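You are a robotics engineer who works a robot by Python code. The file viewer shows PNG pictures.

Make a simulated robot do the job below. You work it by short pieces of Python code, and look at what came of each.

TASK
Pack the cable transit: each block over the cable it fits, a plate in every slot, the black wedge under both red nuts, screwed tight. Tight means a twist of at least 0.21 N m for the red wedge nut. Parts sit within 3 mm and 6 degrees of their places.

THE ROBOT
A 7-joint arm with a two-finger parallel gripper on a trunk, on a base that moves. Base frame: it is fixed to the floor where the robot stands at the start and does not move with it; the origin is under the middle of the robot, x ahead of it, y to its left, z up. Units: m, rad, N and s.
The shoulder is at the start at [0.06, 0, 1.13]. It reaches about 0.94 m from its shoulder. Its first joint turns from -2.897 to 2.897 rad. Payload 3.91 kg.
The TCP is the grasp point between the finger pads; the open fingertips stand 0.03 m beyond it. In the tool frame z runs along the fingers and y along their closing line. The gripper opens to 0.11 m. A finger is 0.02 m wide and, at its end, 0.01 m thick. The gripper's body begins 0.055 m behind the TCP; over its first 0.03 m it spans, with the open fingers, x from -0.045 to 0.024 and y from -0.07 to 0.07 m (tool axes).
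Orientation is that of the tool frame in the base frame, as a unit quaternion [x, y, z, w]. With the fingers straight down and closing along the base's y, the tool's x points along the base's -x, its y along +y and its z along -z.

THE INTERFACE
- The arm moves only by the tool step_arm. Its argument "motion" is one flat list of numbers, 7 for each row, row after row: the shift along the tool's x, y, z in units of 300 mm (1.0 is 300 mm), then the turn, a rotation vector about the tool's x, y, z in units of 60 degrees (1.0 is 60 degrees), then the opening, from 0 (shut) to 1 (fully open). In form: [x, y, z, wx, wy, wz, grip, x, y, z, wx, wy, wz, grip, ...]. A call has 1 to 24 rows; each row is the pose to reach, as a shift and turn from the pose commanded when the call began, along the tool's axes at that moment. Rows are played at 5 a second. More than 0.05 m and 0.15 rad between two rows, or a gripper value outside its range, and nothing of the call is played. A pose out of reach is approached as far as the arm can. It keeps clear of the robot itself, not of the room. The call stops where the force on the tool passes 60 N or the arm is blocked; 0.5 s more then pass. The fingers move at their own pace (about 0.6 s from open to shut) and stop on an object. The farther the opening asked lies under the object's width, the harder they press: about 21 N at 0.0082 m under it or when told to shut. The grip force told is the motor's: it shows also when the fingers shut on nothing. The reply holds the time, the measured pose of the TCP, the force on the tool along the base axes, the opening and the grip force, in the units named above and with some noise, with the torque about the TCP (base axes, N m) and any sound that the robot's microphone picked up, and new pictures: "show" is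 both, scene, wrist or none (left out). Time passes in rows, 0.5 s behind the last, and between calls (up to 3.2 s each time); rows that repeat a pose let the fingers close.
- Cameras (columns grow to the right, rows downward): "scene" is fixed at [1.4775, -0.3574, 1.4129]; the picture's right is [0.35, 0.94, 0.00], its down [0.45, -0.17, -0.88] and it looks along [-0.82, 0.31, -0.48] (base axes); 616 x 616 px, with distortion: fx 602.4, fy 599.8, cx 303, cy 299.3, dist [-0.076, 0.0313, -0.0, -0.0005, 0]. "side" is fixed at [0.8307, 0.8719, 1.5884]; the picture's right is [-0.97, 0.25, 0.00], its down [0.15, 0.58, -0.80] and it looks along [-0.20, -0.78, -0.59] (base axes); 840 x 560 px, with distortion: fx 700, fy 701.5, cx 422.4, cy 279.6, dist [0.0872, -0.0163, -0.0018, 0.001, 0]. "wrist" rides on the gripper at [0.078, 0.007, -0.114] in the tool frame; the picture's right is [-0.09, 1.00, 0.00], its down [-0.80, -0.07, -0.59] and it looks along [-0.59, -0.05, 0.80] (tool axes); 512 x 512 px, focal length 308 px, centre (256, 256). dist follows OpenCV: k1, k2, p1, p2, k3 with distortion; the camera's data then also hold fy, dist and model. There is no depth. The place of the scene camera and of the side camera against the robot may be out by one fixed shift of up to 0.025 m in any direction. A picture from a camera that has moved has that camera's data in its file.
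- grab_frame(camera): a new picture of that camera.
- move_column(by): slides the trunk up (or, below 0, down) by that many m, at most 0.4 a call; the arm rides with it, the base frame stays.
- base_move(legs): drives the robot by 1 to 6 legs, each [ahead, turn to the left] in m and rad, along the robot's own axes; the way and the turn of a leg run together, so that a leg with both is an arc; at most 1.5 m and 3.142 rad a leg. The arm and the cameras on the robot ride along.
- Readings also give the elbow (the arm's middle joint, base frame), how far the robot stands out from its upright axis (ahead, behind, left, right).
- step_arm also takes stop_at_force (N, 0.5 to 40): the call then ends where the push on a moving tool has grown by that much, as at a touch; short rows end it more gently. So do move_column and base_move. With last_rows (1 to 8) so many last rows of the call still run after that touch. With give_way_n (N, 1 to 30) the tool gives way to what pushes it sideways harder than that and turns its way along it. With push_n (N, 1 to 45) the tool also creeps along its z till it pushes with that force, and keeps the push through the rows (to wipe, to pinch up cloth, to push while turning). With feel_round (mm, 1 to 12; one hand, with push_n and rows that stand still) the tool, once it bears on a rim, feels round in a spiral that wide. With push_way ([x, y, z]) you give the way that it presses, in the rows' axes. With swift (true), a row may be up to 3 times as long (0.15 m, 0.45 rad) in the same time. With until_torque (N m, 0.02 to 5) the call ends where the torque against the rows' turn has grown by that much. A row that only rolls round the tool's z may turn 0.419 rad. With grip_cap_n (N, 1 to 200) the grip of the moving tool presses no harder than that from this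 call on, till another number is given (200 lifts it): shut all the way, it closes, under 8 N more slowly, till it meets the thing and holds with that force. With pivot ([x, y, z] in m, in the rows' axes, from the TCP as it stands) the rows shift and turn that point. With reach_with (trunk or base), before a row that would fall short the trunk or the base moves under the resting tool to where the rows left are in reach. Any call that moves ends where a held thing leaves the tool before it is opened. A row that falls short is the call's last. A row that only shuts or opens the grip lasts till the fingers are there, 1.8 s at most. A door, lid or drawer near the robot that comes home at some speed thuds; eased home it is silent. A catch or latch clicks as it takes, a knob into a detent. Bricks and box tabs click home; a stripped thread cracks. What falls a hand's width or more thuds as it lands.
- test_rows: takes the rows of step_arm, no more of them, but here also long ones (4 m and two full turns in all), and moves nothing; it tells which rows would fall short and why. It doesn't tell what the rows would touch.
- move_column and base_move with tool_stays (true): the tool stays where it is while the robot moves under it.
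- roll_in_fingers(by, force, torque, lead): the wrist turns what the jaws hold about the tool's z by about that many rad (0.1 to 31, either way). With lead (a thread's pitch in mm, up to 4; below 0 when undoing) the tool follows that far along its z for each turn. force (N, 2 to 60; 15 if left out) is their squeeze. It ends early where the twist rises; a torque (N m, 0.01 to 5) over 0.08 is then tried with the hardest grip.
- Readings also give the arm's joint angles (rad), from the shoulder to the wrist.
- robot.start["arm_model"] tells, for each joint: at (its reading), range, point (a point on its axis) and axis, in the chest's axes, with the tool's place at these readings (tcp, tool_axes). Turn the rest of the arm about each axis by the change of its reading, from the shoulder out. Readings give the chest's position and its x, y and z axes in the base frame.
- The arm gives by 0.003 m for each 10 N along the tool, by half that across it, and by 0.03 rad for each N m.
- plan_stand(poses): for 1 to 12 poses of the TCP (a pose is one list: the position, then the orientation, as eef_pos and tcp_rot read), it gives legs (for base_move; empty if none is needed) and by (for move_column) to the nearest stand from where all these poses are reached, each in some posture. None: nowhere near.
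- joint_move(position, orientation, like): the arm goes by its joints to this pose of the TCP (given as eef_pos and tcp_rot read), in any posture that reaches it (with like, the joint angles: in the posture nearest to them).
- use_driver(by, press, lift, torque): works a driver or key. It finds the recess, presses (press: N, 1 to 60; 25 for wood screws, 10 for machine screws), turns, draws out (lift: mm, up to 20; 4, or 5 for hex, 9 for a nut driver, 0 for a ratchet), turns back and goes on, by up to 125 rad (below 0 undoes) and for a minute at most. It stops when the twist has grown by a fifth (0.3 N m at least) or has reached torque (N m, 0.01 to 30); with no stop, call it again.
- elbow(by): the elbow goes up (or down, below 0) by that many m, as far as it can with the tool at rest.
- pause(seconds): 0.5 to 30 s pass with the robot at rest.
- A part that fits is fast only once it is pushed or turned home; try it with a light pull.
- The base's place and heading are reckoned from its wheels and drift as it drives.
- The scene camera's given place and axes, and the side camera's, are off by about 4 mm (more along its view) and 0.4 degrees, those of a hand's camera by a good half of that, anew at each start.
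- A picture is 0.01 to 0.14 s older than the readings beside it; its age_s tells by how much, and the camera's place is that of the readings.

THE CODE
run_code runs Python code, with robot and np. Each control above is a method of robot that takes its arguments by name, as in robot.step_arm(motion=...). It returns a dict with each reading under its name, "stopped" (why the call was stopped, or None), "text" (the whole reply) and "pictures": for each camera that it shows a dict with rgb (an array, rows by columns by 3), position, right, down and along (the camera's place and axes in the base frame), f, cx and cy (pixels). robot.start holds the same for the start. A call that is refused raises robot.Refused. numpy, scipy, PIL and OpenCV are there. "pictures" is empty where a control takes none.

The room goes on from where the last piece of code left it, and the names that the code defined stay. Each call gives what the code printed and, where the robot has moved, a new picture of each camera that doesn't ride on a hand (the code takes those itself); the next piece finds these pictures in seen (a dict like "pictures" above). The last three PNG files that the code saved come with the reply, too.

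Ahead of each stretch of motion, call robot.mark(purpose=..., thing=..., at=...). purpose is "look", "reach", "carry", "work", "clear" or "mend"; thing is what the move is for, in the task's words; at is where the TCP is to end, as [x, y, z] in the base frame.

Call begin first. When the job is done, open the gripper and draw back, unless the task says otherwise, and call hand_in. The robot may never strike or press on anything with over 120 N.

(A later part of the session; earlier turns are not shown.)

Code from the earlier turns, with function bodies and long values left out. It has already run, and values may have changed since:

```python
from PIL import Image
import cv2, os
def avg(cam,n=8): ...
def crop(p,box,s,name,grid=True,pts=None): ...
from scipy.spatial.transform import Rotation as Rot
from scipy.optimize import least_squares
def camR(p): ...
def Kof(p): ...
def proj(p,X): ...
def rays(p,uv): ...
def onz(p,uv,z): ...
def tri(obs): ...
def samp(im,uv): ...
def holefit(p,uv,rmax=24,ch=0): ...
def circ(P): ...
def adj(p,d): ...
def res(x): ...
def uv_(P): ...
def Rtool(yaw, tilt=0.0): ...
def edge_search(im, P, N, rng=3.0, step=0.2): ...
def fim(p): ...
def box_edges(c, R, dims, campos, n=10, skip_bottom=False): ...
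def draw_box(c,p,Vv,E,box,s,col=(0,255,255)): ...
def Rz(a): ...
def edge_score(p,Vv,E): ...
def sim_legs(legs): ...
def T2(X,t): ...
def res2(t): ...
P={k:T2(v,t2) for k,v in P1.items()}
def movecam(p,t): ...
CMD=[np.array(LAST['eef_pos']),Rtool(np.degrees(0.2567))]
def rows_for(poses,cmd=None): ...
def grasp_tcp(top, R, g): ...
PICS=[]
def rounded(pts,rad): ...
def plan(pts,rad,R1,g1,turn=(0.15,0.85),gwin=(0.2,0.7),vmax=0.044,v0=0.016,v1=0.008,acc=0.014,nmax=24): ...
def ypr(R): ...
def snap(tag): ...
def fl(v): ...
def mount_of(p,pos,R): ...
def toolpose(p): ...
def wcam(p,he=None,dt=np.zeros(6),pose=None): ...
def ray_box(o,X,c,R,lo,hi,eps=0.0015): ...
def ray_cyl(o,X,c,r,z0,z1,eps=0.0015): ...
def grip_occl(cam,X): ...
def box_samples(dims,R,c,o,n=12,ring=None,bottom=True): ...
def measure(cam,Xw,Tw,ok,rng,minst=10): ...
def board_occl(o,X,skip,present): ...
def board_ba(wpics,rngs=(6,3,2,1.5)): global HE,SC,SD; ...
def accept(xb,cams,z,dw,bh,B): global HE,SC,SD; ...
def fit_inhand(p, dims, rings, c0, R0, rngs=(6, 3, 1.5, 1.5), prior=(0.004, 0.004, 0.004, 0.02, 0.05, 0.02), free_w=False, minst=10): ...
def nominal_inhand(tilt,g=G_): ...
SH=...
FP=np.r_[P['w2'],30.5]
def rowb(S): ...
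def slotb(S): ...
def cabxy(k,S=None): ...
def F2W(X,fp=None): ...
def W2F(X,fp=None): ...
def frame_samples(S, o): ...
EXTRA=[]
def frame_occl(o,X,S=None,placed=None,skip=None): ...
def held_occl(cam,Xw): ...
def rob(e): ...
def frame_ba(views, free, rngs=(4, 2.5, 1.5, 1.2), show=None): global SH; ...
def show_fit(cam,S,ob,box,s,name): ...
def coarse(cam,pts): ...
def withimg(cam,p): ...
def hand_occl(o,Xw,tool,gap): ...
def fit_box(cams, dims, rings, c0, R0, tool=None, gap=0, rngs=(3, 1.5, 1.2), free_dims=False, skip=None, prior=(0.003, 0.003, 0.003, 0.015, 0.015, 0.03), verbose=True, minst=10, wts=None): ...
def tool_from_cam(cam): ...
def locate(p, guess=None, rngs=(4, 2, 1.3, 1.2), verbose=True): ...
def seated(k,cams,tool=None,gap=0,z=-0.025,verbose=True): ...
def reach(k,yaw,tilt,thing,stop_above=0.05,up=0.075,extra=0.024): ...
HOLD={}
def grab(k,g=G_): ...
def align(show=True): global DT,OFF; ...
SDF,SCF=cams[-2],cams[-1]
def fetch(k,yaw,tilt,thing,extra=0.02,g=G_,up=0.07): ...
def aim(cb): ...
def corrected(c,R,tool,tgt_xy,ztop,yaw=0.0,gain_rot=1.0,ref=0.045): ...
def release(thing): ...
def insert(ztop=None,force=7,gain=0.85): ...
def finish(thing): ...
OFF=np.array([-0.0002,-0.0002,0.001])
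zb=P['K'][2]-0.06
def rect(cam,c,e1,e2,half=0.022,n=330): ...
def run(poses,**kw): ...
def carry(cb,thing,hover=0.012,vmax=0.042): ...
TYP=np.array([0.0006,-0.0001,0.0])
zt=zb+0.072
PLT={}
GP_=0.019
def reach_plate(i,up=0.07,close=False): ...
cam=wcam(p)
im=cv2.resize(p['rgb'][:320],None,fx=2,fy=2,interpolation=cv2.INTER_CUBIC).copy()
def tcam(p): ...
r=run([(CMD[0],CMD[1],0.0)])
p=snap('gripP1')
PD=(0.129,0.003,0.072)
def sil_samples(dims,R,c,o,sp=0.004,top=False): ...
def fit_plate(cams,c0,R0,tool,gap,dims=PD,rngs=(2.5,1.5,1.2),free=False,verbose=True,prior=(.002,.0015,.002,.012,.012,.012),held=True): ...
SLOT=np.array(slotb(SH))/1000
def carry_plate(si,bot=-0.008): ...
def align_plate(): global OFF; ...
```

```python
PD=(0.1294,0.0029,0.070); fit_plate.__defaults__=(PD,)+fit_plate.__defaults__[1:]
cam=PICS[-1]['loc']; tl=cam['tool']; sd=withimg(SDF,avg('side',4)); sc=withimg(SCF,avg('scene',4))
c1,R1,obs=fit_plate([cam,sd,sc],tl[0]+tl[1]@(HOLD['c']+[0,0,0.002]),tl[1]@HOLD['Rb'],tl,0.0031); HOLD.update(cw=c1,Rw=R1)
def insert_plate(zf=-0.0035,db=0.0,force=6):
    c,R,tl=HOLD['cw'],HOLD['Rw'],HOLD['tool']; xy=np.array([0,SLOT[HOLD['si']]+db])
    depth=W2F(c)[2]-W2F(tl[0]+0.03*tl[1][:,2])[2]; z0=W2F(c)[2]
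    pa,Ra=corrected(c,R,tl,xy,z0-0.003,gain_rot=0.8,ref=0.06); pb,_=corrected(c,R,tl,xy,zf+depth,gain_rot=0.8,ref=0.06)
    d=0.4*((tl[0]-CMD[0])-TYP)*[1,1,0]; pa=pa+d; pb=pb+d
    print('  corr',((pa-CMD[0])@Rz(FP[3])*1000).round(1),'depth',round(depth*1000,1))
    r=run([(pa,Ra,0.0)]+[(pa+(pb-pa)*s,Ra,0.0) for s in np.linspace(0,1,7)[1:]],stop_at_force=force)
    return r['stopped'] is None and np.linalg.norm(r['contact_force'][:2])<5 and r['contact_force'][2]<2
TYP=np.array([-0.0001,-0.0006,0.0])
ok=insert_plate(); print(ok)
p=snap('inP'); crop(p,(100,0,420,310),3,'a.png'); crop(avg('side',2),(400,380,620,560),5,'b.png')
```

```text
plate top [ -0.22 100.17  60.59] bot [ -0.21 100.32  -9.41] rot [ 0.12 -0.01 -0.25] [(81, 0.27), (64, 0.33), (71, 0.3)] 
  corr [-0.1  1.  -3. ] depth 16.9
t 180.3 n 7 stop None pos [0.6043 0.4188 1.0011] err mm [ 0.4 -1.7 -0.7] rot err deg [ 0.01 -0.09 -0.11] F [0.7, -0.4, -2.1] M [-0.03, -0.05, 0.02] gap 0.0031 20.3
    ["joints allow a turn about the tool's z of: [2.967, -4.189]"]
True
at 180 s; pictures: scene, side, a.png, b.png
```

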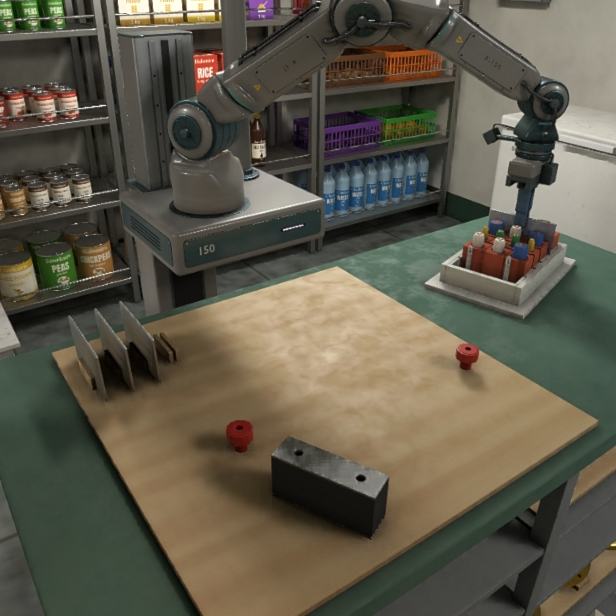

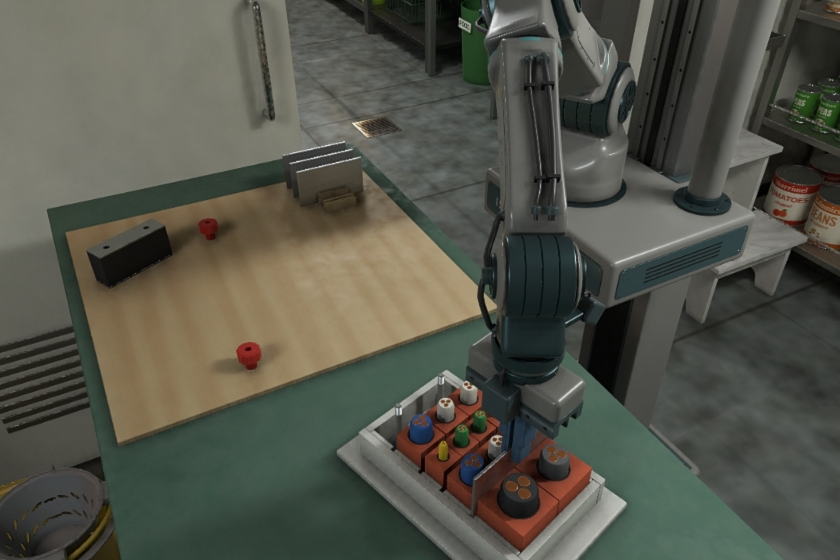

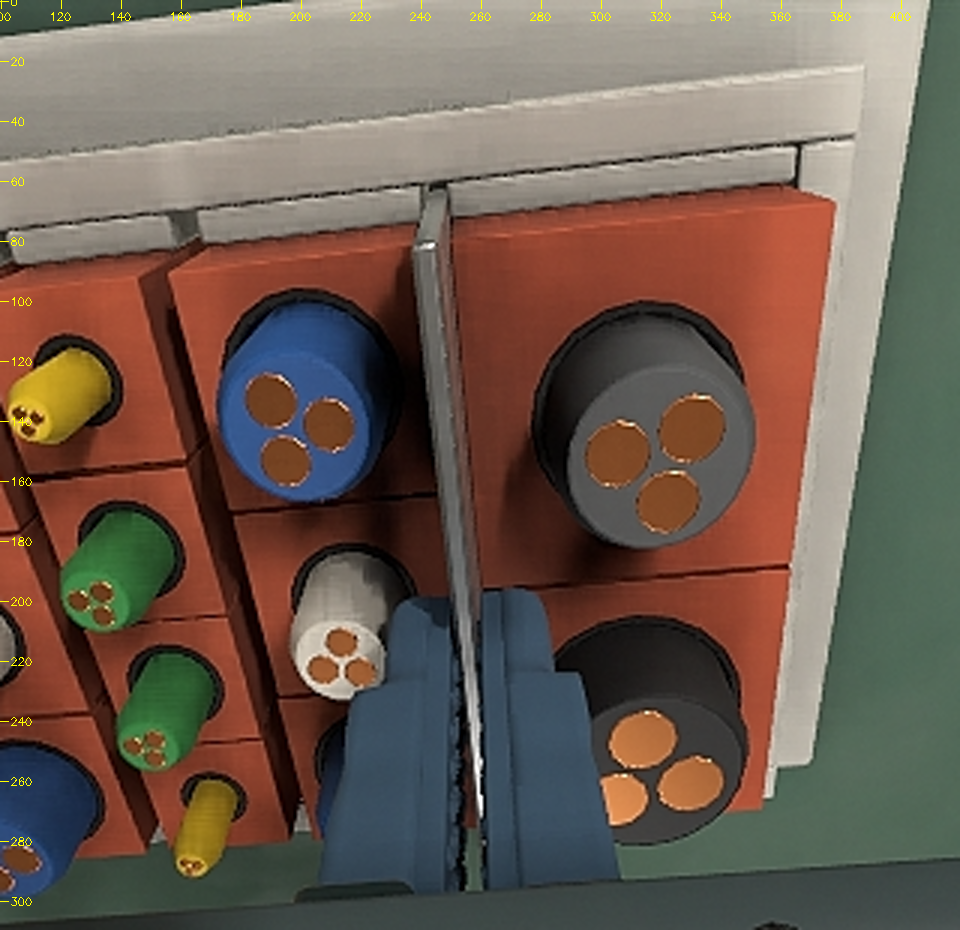

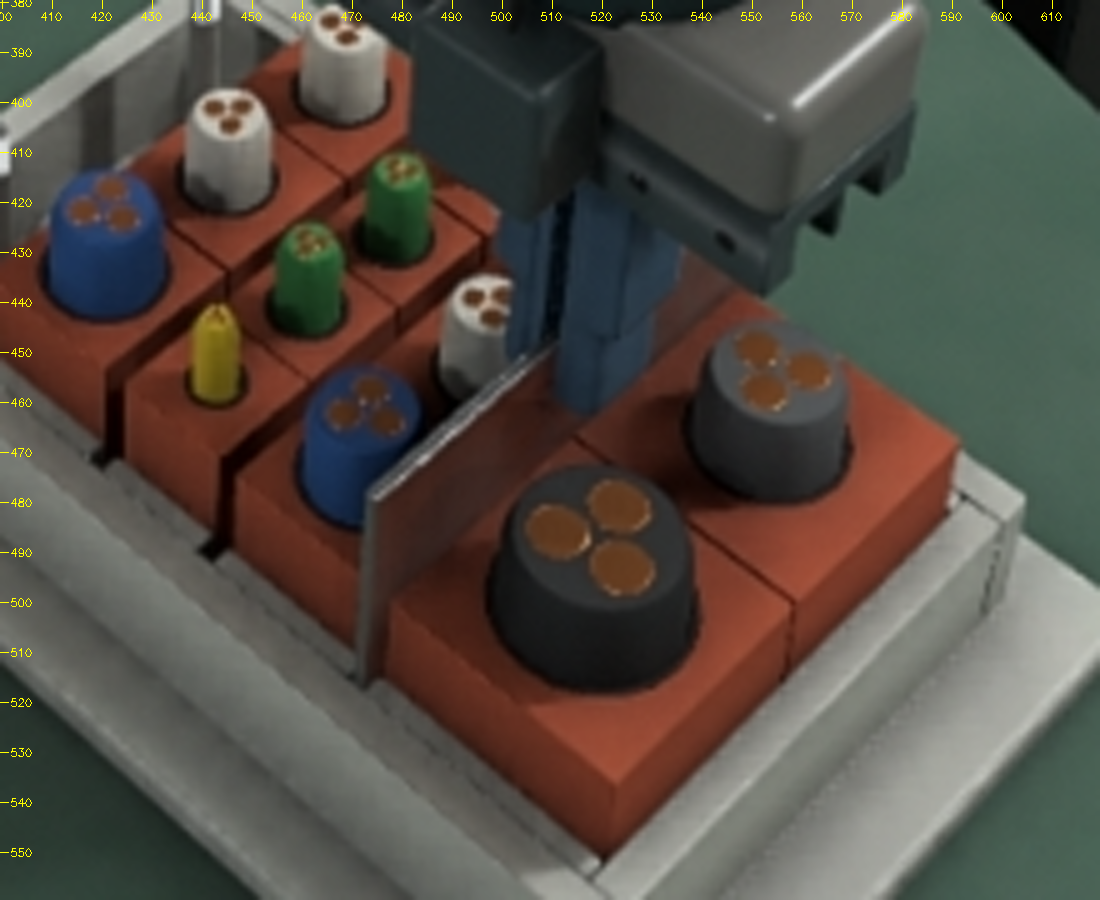

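```python
def plate_state(si,cams,tl,gap,z=-0.0125):
    return fit_plate(cams,F2W([0,SLOT[si],z]),Rz(FP[3]),tl,gap,rngs=(3,2,1.3),prior=(.001,.001,.003,.008,.008,.008))
def release_plate():
    si=HOLD['si']; robot.mark(purpose='clear',thing='plate in its slot',at=fl(CMD[0]+[0,0,0.05]))
    r=run([(CMD[0],CMD[1],0.0064/0.11)]); p=snap('relP')
    box=(np.array([0,SLOT[si],-0.0125]),np.eye(3),np.array([-.066,-.003,-.07]),np.array([.066,.003,.002]))
    EXTRA.append(box); cam=locate(p); EXTRA.pop(); sd=withimg(SDF,avg('side',3)); sc=withimg(SCF,avg('scene',3))
    c,R,obs=plate_state(si,[cam,sd,sc],cam['tool'],p['gap']); EXTRA.append(box)
    for cm,bx,s,nm in((cam,(100,0,420,310),2,'c.png'),):
        bx=np.array(bx); im=cv2.resize(cm['rgb'][bx[1]:bx[3],bx[0]:bx[2]],None,fx=s,fy=s,interpolation=cv2.INTER_CUBIC).copy()
        bx2=np.array((380,370,590,560)); im2=cv2.resize(sd['rgb'][bx2[1]:bx2[3],bx2[0]:bx2[2]],None,fx=4,fy=4,interpolation=cv2.INTER_CUBIC).copy()
        for a in proj(sd,box_edges(c,R,PD,sd['position'])[0][:4]): cv2.circle(im2,tuple(((a-bx2[:2]+.5)*4).astype(int)),1,(0,255,255),-1)
        Image.fromarray(np.concatenate([im,im2[:620]],1)).save(nm)
    return W2F(c)
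c=release_plate()
```

```text
t 181.2 n 1 stop None pos [0.6043 0.4199 1.0023] err mm [ 0.4 -0.6  0.5] rot err deg [-0.13 -0.01 -0.11] F [0.1, 0.4, 0.7] M [0.0, -0.01, 0.02] gap 0.0063 0.0
    ['mean force: [-0.45, 0.97, -0.61]', "joints allow a turn about the tool's z of: [2.967, -4.189]"]
  loc n 316 med 0.28 inl 0.92 d [ 0.3  0.3 -0.2  4.4  0.2  0.7] tool-cmd [-0.  -1.   1.  -2.8 -0.1 -1.6] tool-meas [-0.4 -0.5  0.5]
  plate top [  0.38 101.16 -13.22] bot [  0.36 101.45 -83.21] rot [ 0.24  0.02 -0.01] [(46, 0.34), (22, 0.65), (22, 0.49)]
at 181 s; pictures: scene, side, c.png
```

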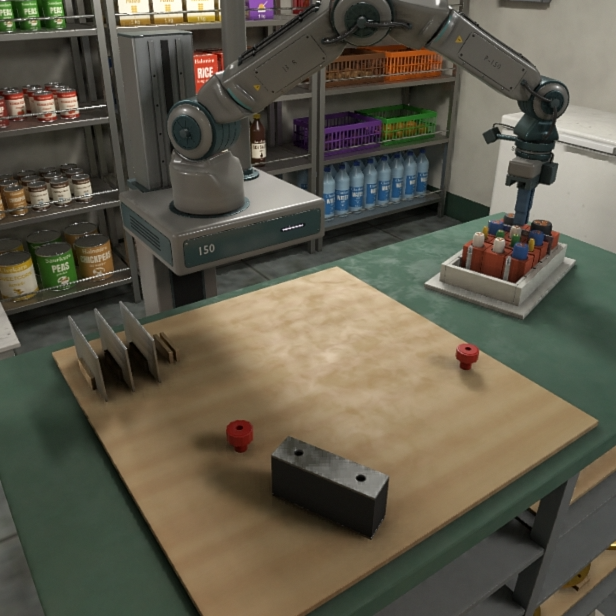

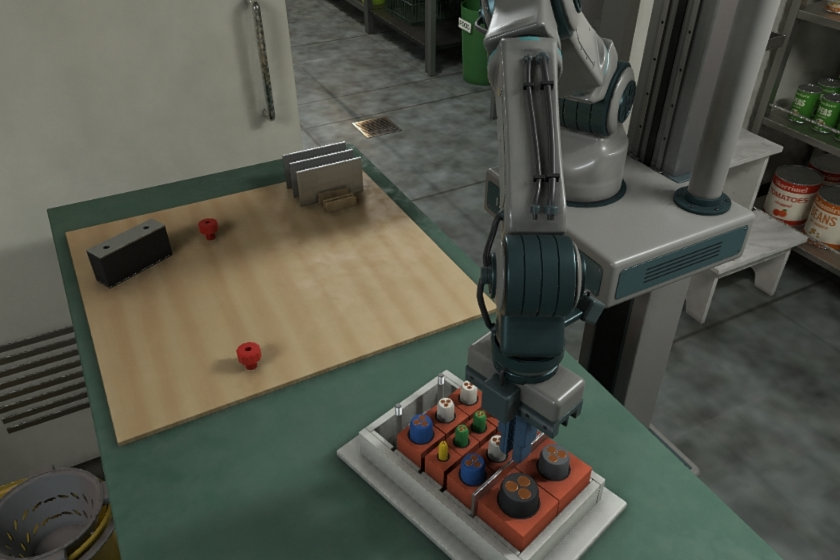

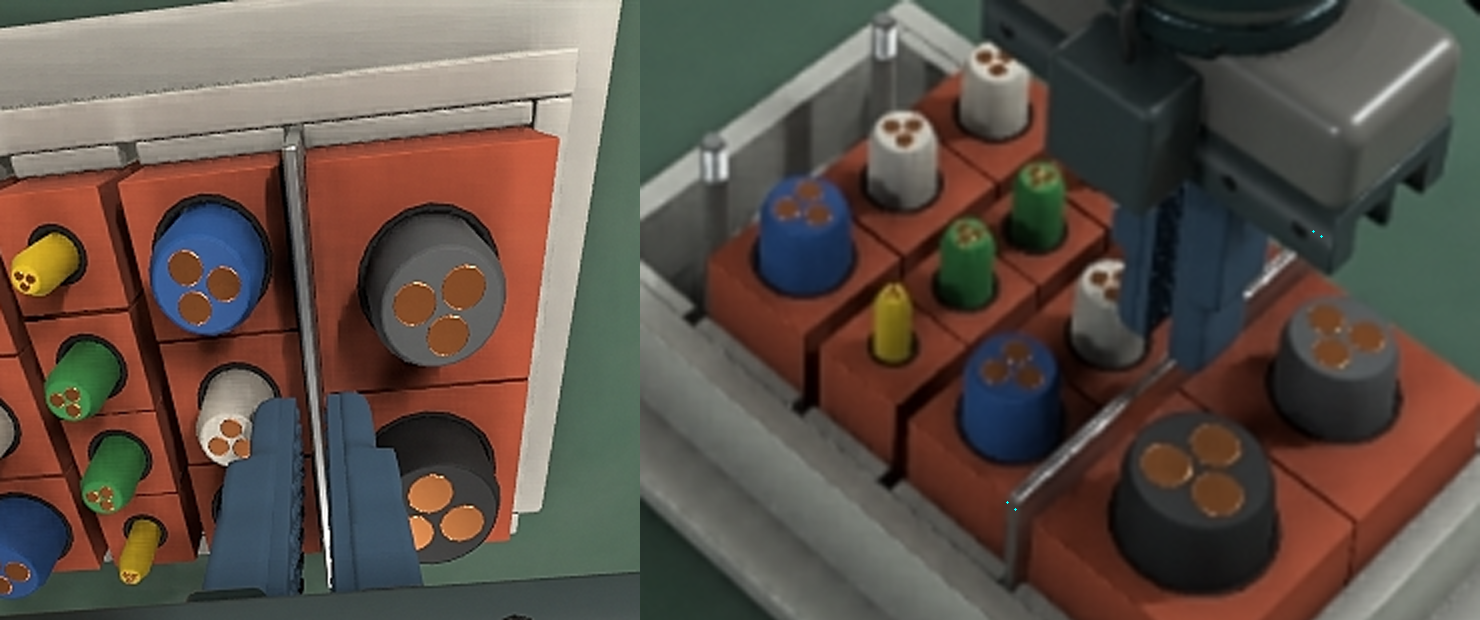

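```python
for i in PLT: PLT[i][2]=zb+0.070
for i in '234': PLT[i]=PLT[i]+Rz(14.25)@[0,0.0003,0]
GP_=0.0185
def carry_plate(si,bot=-0.008):
    c,Rb=nominal_inhand(0,GP_); c=c+[-0.0008,0.0004,0]; HOLD.update(c=c,Rb=Rb,si=si)
    R=Rtool(FP[3]+0.25); hv=F2W([0,SLOT[si],bot+0.070])-R.apply(c)-OFF
    robot.mark(purpose='carry',thing='plate into its slot',at=fl(hv-[0,0,0.047]))
    p0=CMD[0].copy(); zc=hv[2]+0.045; L=np.linalg.norm(hv[:2]-p0[:2])+2*zc-p0[2]-hv[2]
    ps=plan([np.r_[p0[:2],zc],np.r_[hv[:2],zc],hv],[(zc-p0[2]-0.045,0.09),(0.08,0.028)],R,0.0,turn=(0.11/L,1-0.06/L),vmax=0.047,v0=0.012,v1=0.010,acc=0.013)
    r=run(ps); assert r['stopped'] is None; return r
def get_plate(i,si):
    r=reach_plate(i,up=0.055,close=True)
    if r['finger_gap']>0.01: r=run([(CMD[0],CMD[1],0.0)])
    assert r['stopped'] is None and abs(r['finger_gap']-0.003)<0.001
    carry_plate(si); align_plate()
get_plate('2',2)
```

```text
t 186.2 n 22 stop None pos [ 0.7031 -0.3131  0.9728] err mm [ 0.7 -0.5 -0.3] rot err deg [-0.16  0.33  0.23] F [0.2, 1.8, 0.7] M [0.15, 0.02, -0.03] gap 0.0031 21.0
    ["joints allow a turn about the tool's z of: [4.712, -3.316]"]
t 191.0 n 21 stop None pos [0.6256 0.3803 1.0475] err mm [-1.3 -1.2 -0.6] rot err deg [-0.14  0.08 -0.01] F [-0.6, 0.5, -2.5] M [-0.01, 0.01, 0.02] gap 0.0031 21.2
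    ["joints allow a turn about the tool's z of: [3.142, -4.189]"]
  loc n 382 med 0.29 inl 0.92 d [-1.7 -0.7 -0.5  2.7 -2.3 -0.3] tool-cmd [-1.7 -1.7  1.1 -2.9 -1.  -3.4] tool-meas [-0.4 -0.4  1.8]
  slot b 56.73 nominal top [-1.94 56.5  62.18] [-0.17  0.04  0.06]
  plate top [-1.64 56.02 61.43] bot [-2.08 56.27 -8.57] rot [ 0.21  0.37 -0.19] [(80, 0.15)] 
  plate top [-2.04 56.37 61.49] bot [-1.58 55.74 -8.51] rot [-0.52 -0.38  0.09] [(63, 0.17), (77, 0.25)] 
  plate top [-1.84 56.09 61.16] bot [-1.92 56.34 -8.84] rot [ 0.2   0.07 -0.12] [(81, 0.29), (64, 0.17), (77, 0.4)] [129.57   2.78  68.83]
  plate top [-1.84 56.12 62.02] bot [-1.94 56.24 -7.98] rot [ 0.1   0.08 -0.16] [(81, 0.22), (65, 0.3), (76, 0.37)]
at 191 s; pictures: scene, side, a.png, b.png
```

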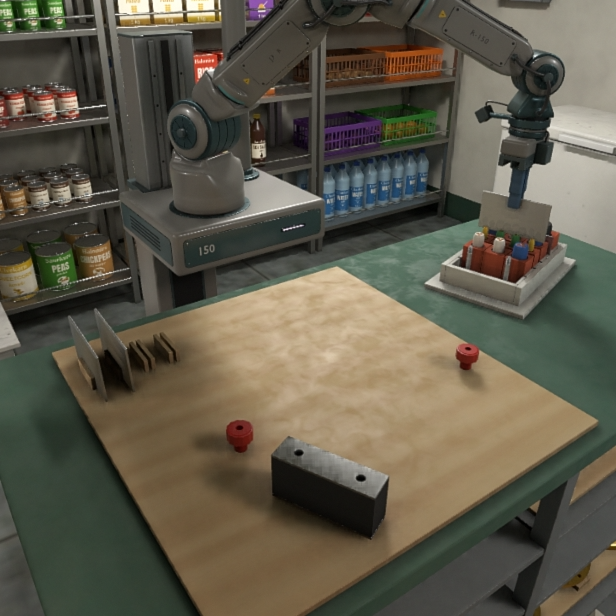

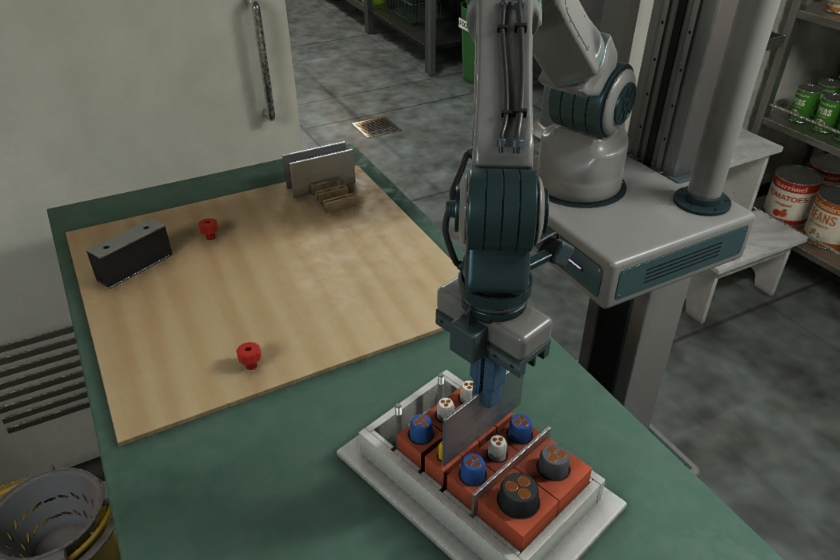

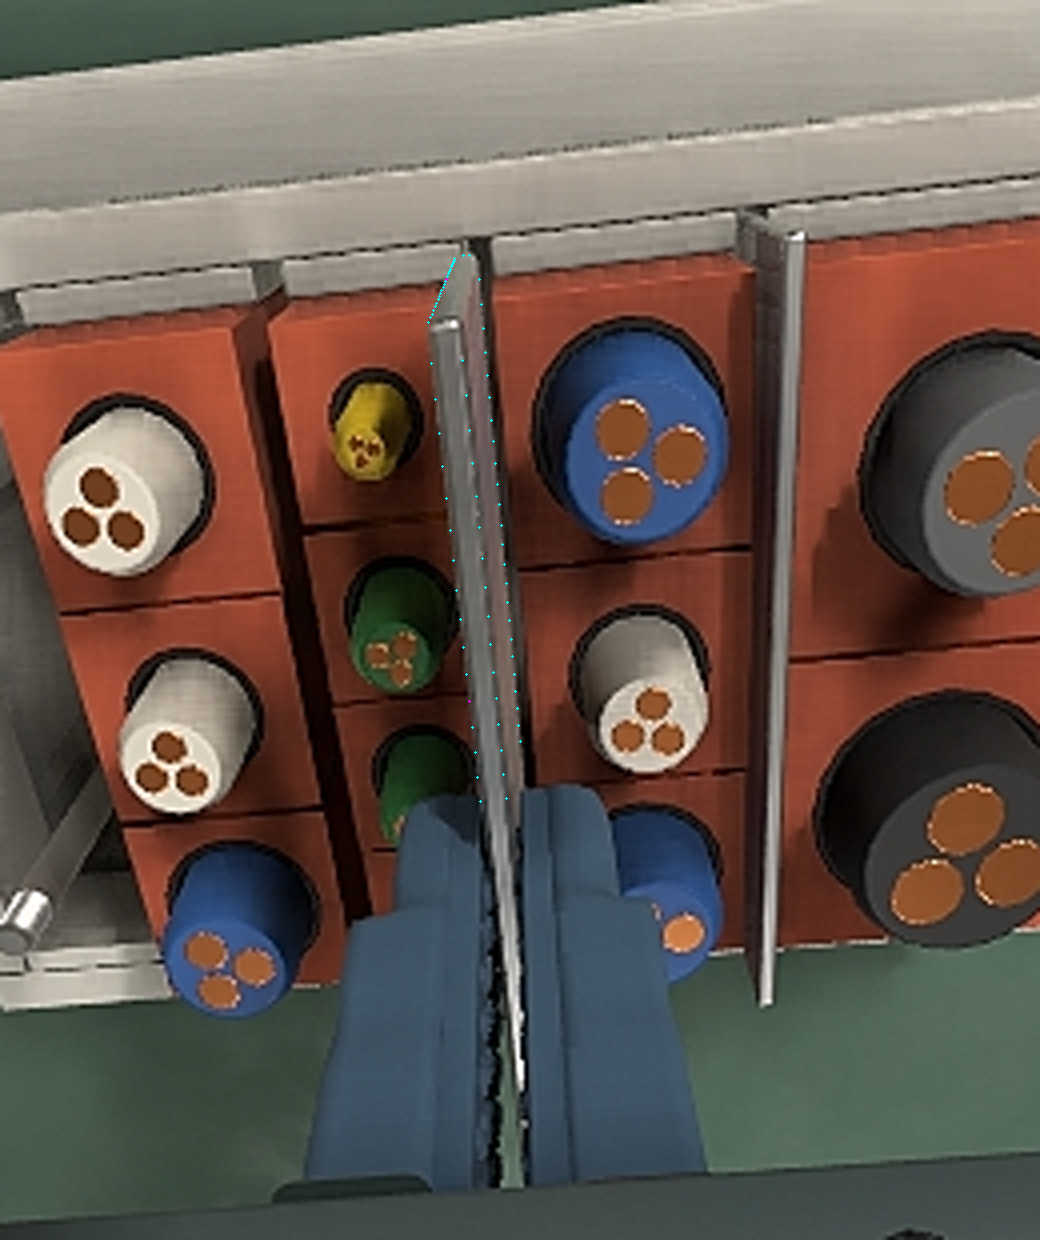

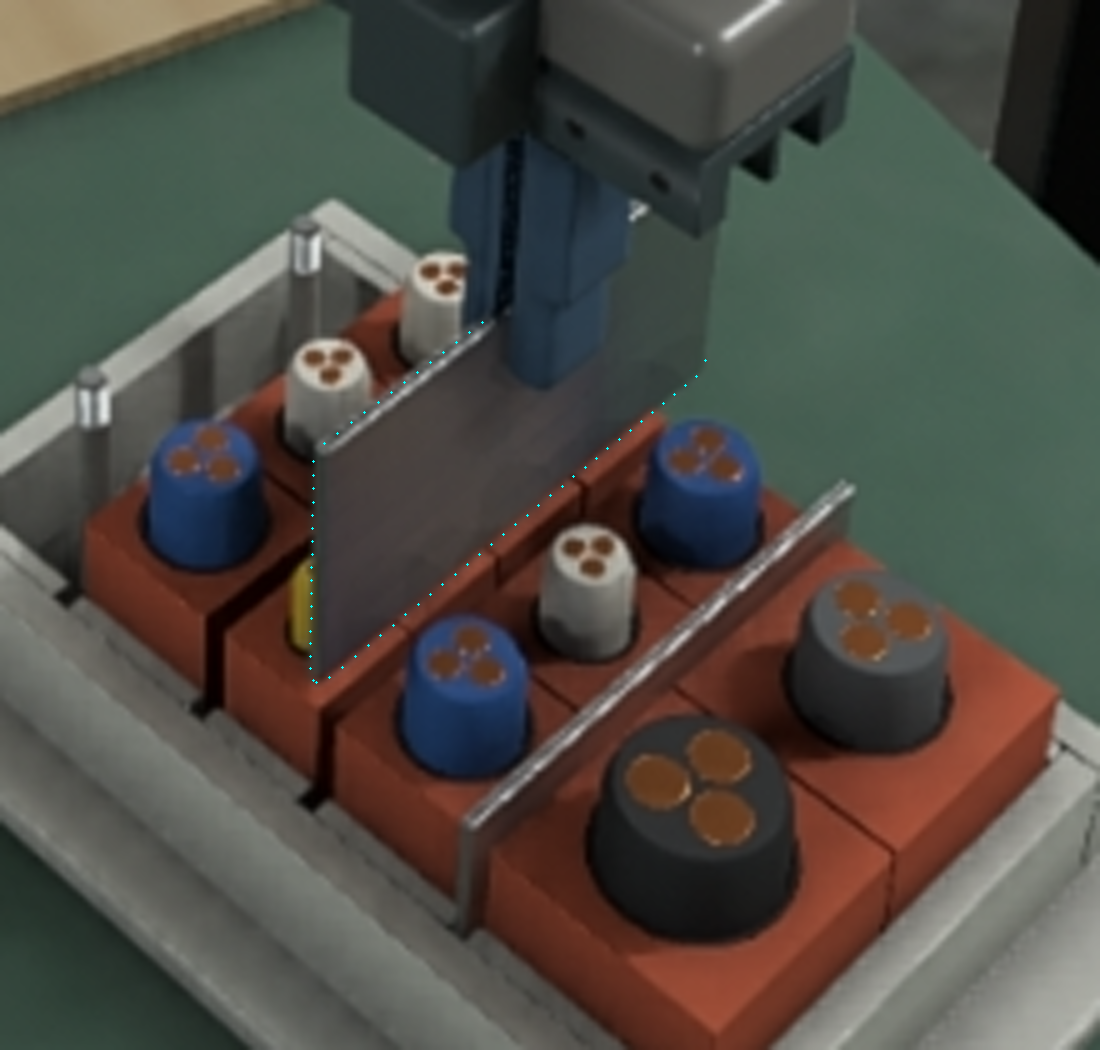

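```python
TYP=np.array([-0.0001,-0.0008,0.0])
def insert_plate(zf=-0.0035,db=0.0,force=6):
    c,R,tl=HOLD['cw'],HOLD['Rw'],HOLD['tool']; xy=np.array([0,SLOT[HOLD['si']]+db])
    depth=W2F(c)[2]-W2F(tl[0]+0.03*tl[1][:,2])[2]; z0=W2F(c)[2]
    pa,Ra=corrected(c,R,tl,xy,z0-0.003,gain_rot=0.7,ref=0.06); pb,_=corrected(c,R,tl,xy,zf+depth,gain_rot=0.7,ref=0.06)
    d=0.75*((tl[0]-CMD[0])-TYP)*[1,1,0]; pa=pa+d; pb=pb+d
    print('  corr',((pa-CMD[0])@Rz(FP[3])*1000).round(1),'depth',round(depth*1000,1))
    r=run([(pa,Ra,0.0)]+[(pa+(pb-pa)*s,Ra,0.0) for s in np.linspace(0,1,7)[1:]],stop_at_force=force)
    p=snap('inP'); crop(p,(100,0,420,310),3,'a.png')
    return r['stopped'] is None and np.linalg.norm(r['contact_force'][:2])<5 and r['contact_force'][2]<0.5
ok=insert_plate(zf=-0.002,db=-0.0001); print(ok)
if ok: c=release_plate()
```

```text
corr [ 0.5  0.6 -3. ] depth 18.3
t 193.2 n 7 stop None pos [0.6275 0.3815 1.0036] err mm [ 0.4 -0.8  1.1] rot err deg [-0.11  0.16 -0.12] F [0.0, -0.5, -2.7] M [0.0, 0.0, -0.03] gap 0.0031 20.9
    ["joints allow a turn about the tool's z of: [3.142, -4.189]"]
True
t 194.1 n 1 stop None pos [0.6274 0.3817 1.0035] err mm [ 0.3 -0.6  1. ] rot err deg [-0.22  0.13 -0.12] F [0.2, -0.2, 0.4] M [0.0, 0.01, 0.02] gap 0.0062 0.0
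    ['mean force: [0.25, -0.47, -0.2]', "joints allow a turn about the tool's z of: [3.142, -4.189]"]
  loc n 348 med 0.31 inl 0.95 d [-1.4 -0.8 -0.1  3.6 -0.7  1.1] tool-cmd [ 0.2 -0.9  0.7 -2.6  2.  -5. ] tool-meas [-0.2 -0.3 -0.4]
  plate top [  0.53  56.09 -13.59] bot [  0.42  55.56 -83.59] rot [-0.43  0.09 -0.05] [(46, 0.24), (22, 0.81), (22, 0.26)]
at 194 s; pictures: scene, side, a.png, c.png
```

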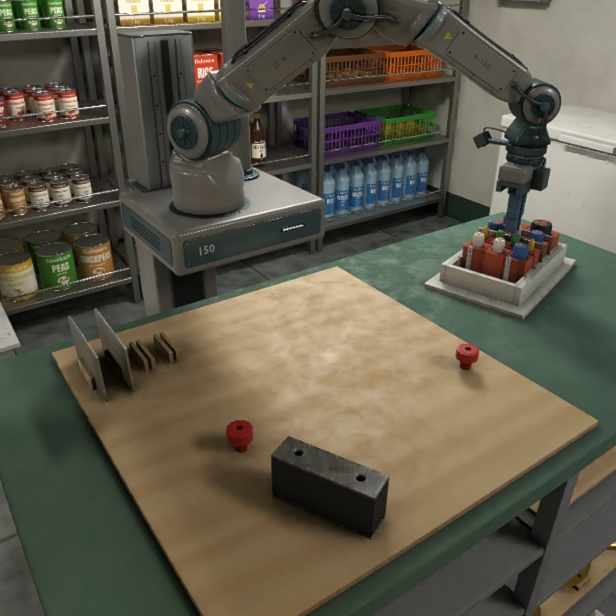

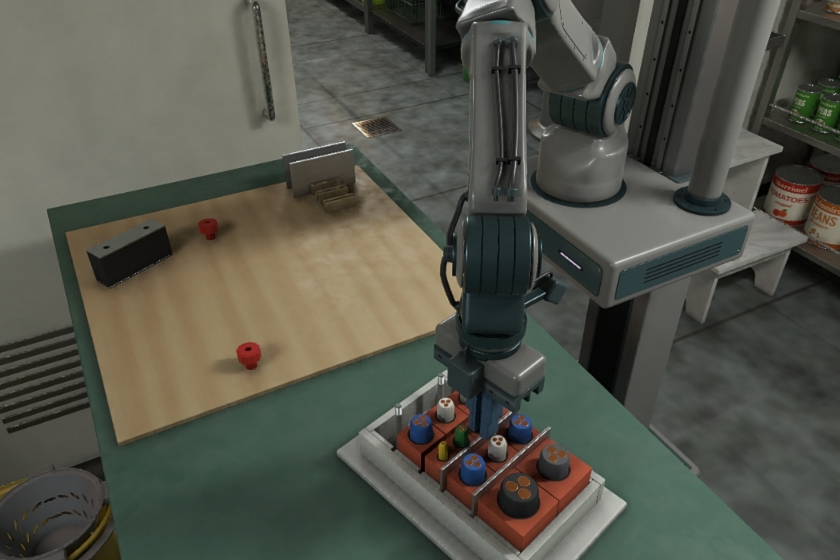

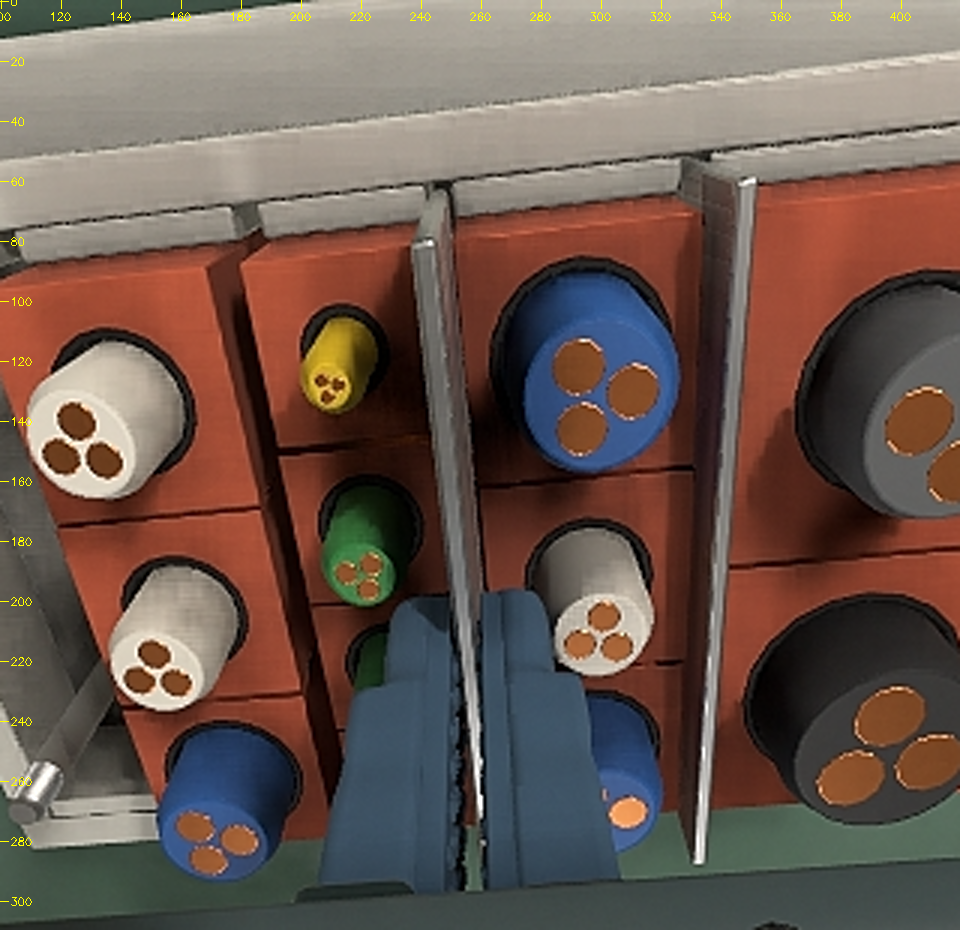

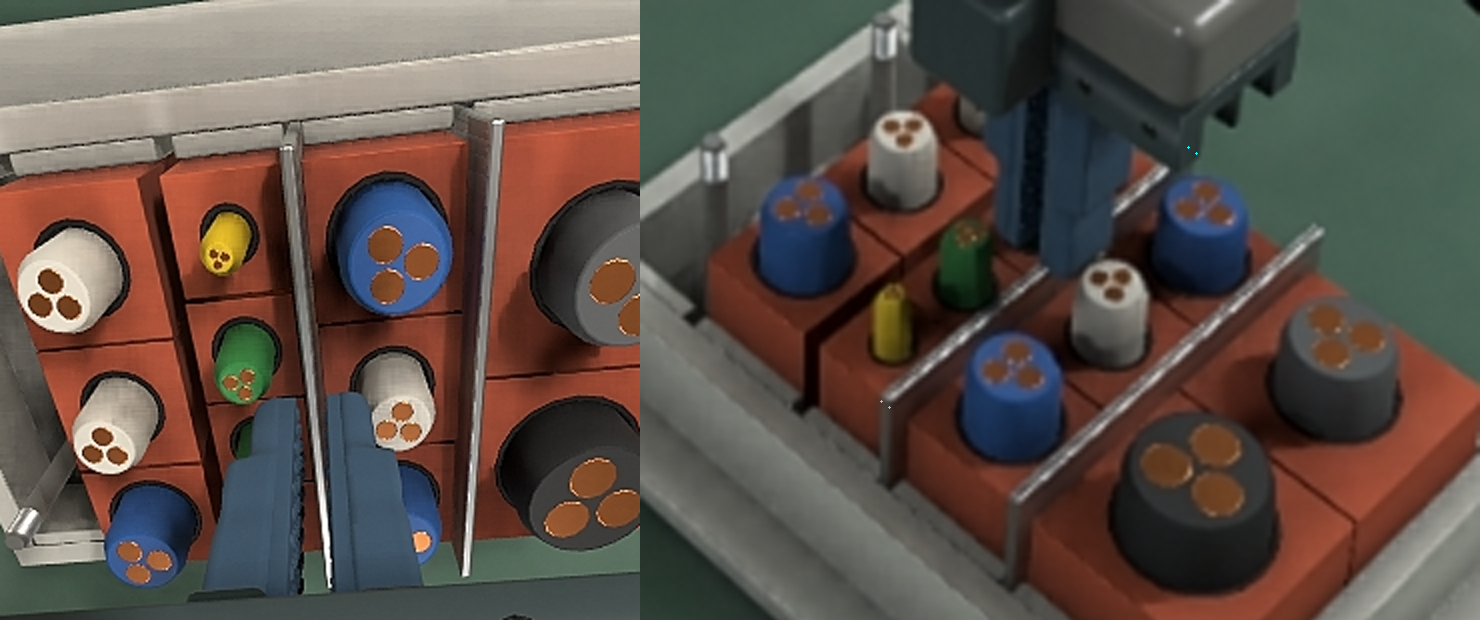

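```python
OFF=np.array([-0.0006,-0.001,0.0008])
get_plate('3',1)
```

```text
t 199.0 n 22 stop None pos [ 0.712  -0.3503  0.973 ] err mm [ 0.1 -1.  -0.1] rot err deg [-0.03  0.23 -0.11] F [-0.9, 1.7, 1.3] M [0.08, 0.07, 0.0] gap 0.003 20.8
    ["joints allow a turn about the tool's z of: [4.712, -3.142]"]
t 204.2 n 21 stop None pos [0.6434 0.3509 1.05  ] err mm [-1.5 -1.4  1.7] rot err deg [-0.33 -0.09 -0.12] F [-0.3, -0.4, -2.0] M [-0.01, -0.02, 0.01] gap 0.003 21.4
    ["joints allow a turn about the tool's z of: [3.142, -4.014]"]
  loc n 386 med 0.32 inl 0.92 d [-1.4 -0.4 -1.5  3.2 -1.6  0.5] tool-cmd [-1.  -0.8  2.7 -5.7 -1.8 -2.8] tool-meas [0.5 0.6 1. ]
  slot b 22.24 nominal top [-0.24 22.52 63.91] [-0.34  0.08  0.09]
  plate top [ 0.02 22.02 63.06] bot [-0.43 22.06 -6.94] rot [ 0.04  0.37 -0.25] [(77, 0.16)] 
  plate top [-0.72 22.8  62.5 ] bot [-0.07 21.68 -7.48] rot [-0.92 -0.53  0.33] [(66, 0.27), (75, 0.34)] 
  plate top [-0.72 22.66 61.89] bot [-0.28 22.44 -8.11] rot [-0.18 -0.36  0.2 ] [(83, 0.23), (69, 0.42), (75, 0.31)] [129.7    2.26  68.8 ]
  plate top [-0.05 22.16 63.15] bot [-0.32 22.11 -6.85] rot [-0.04  0.22 -0.12] [(78, 0.21), (66, 0.39), (74, 0.24)]
at 204 s; pictures: scene, side, a.png, b.png
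```

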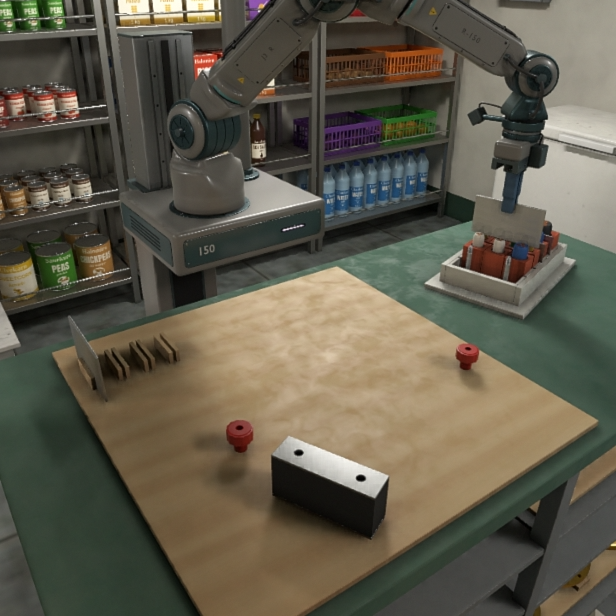

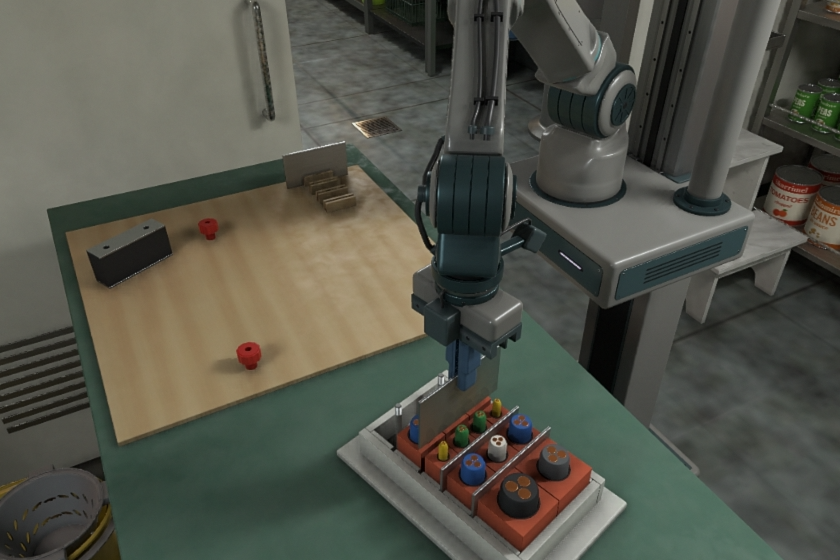

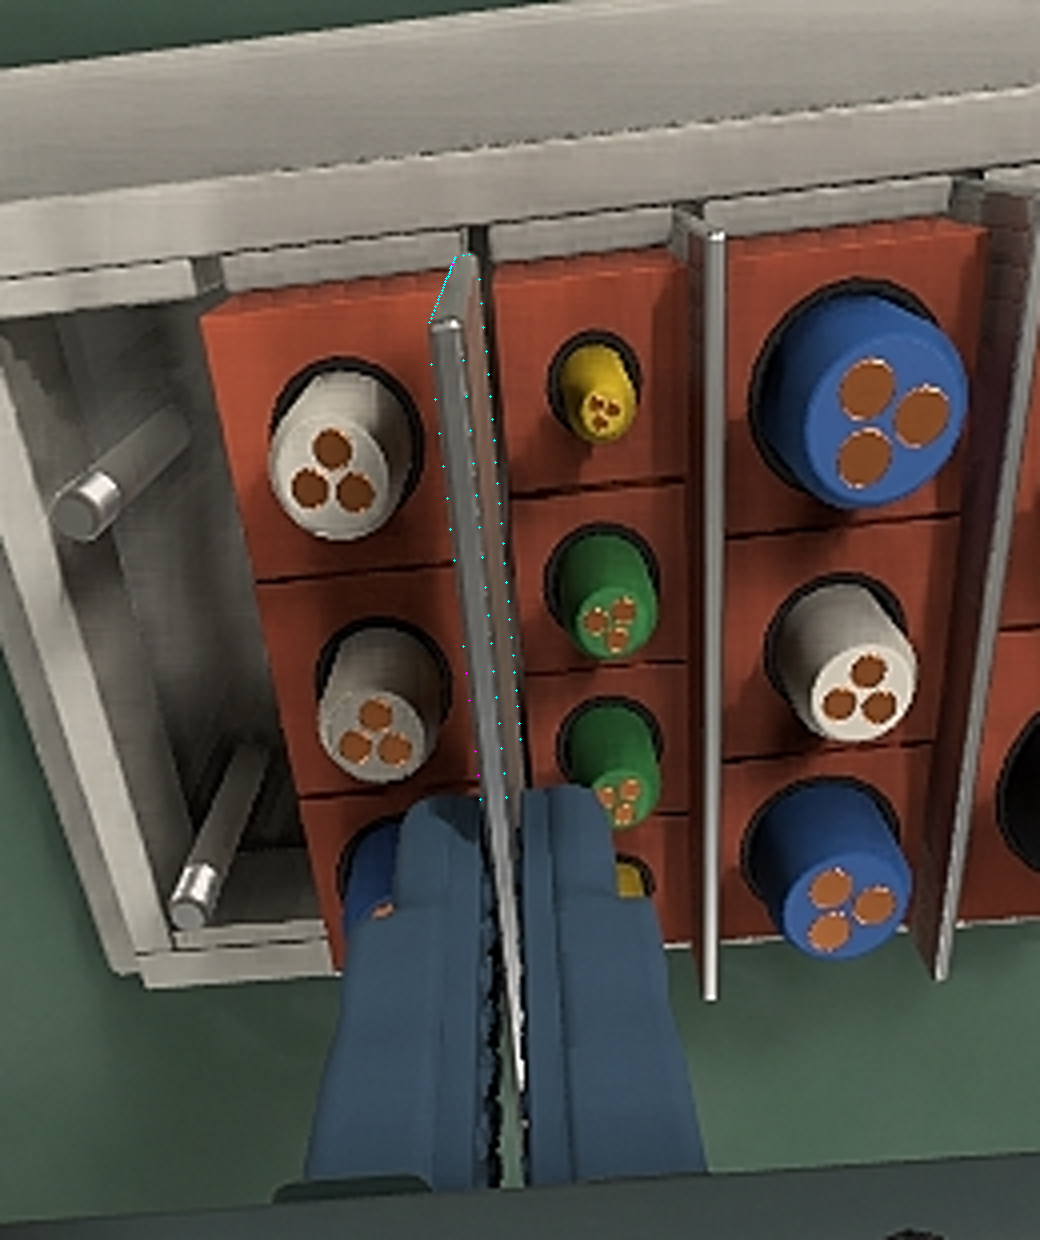

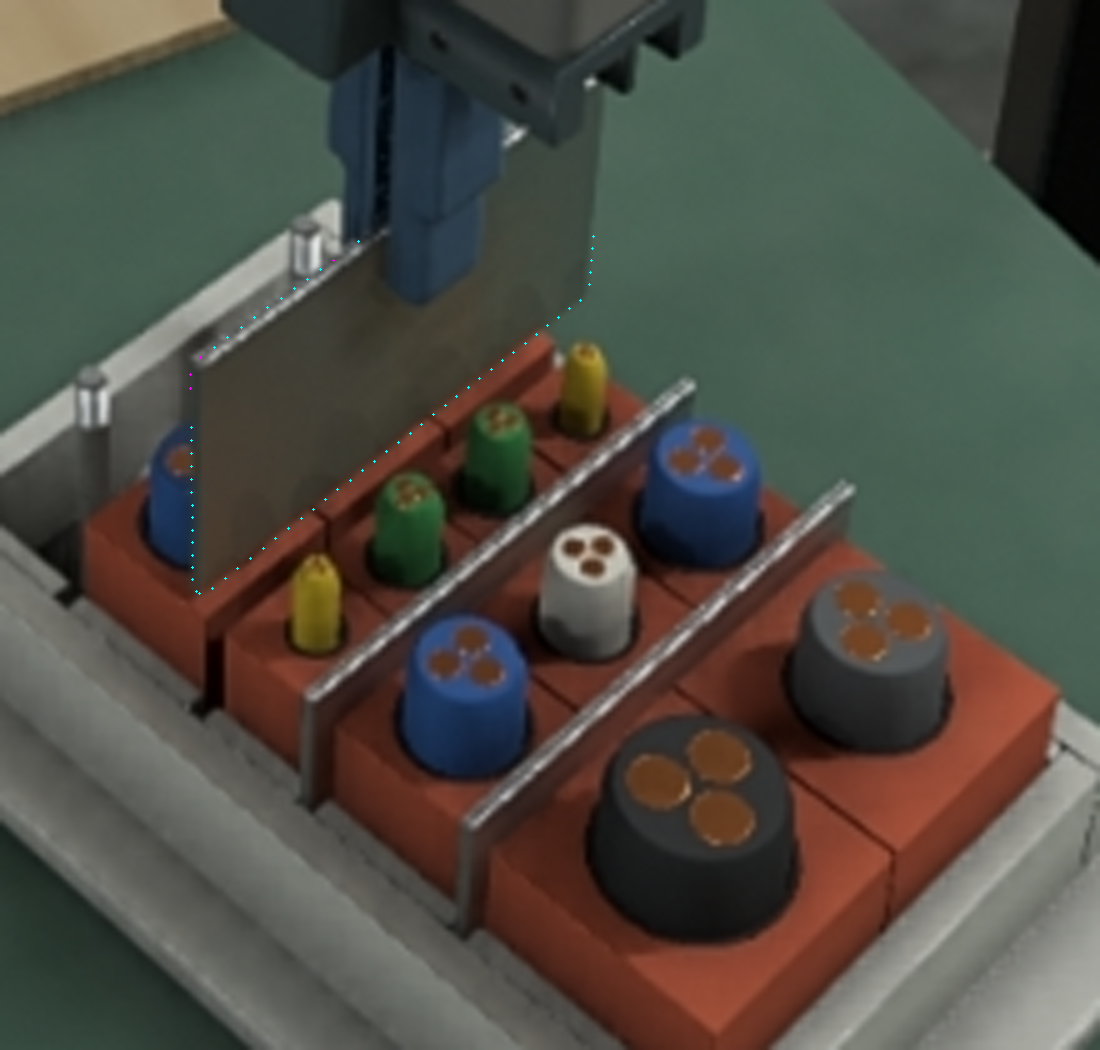

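```python
ok=insert_plate(zf=-0.003,db=-0.0001); print(ok)
if ok:
    c=release_plate()
    if abs(c[2]+0.013)<0.0015: get_plate('4',0)
```

```text
corr [-0.5  0.3 -3. ] depth 17.7
t 206.7 n 7 stop None pos [0.6442 0.3506 1.0003] err mm [-0.1 -1.7  0.4] rot err deg [-0.07  0.01 -0.09] F [-0.8, 0.5, -2.5] M [0.01, 0.0, 0.01] gap 0.003 21.4
    ["joints allow a turn about the tool's z of: [3.316, -4.014]"]
True
t 207.4 n 1 stop None pos [0.6437 0.3494 1.0012] err mm [-0.6 -2.9  1.3] rot err deg [ 0.07 -0.07 -0.09] F [0.1, 1.9, 0.3] M [0.04, 0.0, 0.01] gap 0.0063 0.0
    ['mean force: [-0.22, 1.1, -0.89]', "joints allow a turn about the tool's z of: [3.316, -4.014]"]
  loc n 328 med 0.37 inl 0.91 d [-1.4 -0.2 -0.7  1.6 -1.4  0.7] tool-cmd [-0.6 -1.6  2.3  2.8 -2.2 -3.8] tool-meas [0.  1.4 1. ]
  plate top [ -0.36  21.71 -12.97] bot [ -0.16  22.33 -82.97] rot [ 0.5  -0.16 -0.12] [(46, 0.39), (22, 0.41), (23, 0.43)] 
t 212.5 n 22 stop None pos [ 0.7223 -0.3882  0.9756] err mm [ 1.4 -2.   2.5] rot err deg [0.11 0.01 0.  ] F [-0.5, 2.1, 0.8] M [0.18, 0.05, -0.03] gap 0.0032 21.2
    ["joints allow a turn about the tool's z of: [4.712, -2.967]"]
t 217.2 n 21 stop None pos [0.6671 0.3122 1.0486] err mm [-0.5 -1.7  1.3] rot err deg [-0.    0.   -0.15] F [0.4, 0.4, -1.1] M [-0.04, 0.02, 0.01] gap 0.0032 21.0
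    ["joints allow a turn about the tool's z of: [3.316, -4.014]"]
  loc n 321 med 0.31 inl 0.92 d [-1.4 -0.6 -0.8  3.7 -1.8  0.4] tool-cmd [-0.6 -1.9  1.3  0.1 -3.8 -3.2] tool-meas [-0.  -0.2 -0. ]
  slot b -22.24 nominal top [ -0.28 -23.23  61.5 ] [-0.11 -0.19  0.07]
  plate top [ -0.5  -22.98  60.  ] bot [  0.03 -23.35 -10.  ] rot [-0.3  -0.43 -0.08] [(82, 0.18)] 
  plate top [  0.45 -23.65  59.41] bot [  0.34 -23.89 -10.59] rot [-0.19  0.09 -0.08] [(68, 0.09), (92, 0.3)] 
  plate top [  0.6  -23.65  60.4 ] bot [  0.15 -23.51  -9.6 ] rot [ 0.11  0.36 -0.18] [(76, 0.28), (65, 0.43), (92, 0.19)] [129.45   2.85  71.19]
  plate top [  0.55 -23.74  59.69] bot [  0.15 -23.52 -10.3 ] rot [ 0.18  0.33 -0.23] [(75, 0.26), (69, 0.24), (92, 0.49)]
at 217 s; pictures: scene, side, c.png, a.png, b.png
```

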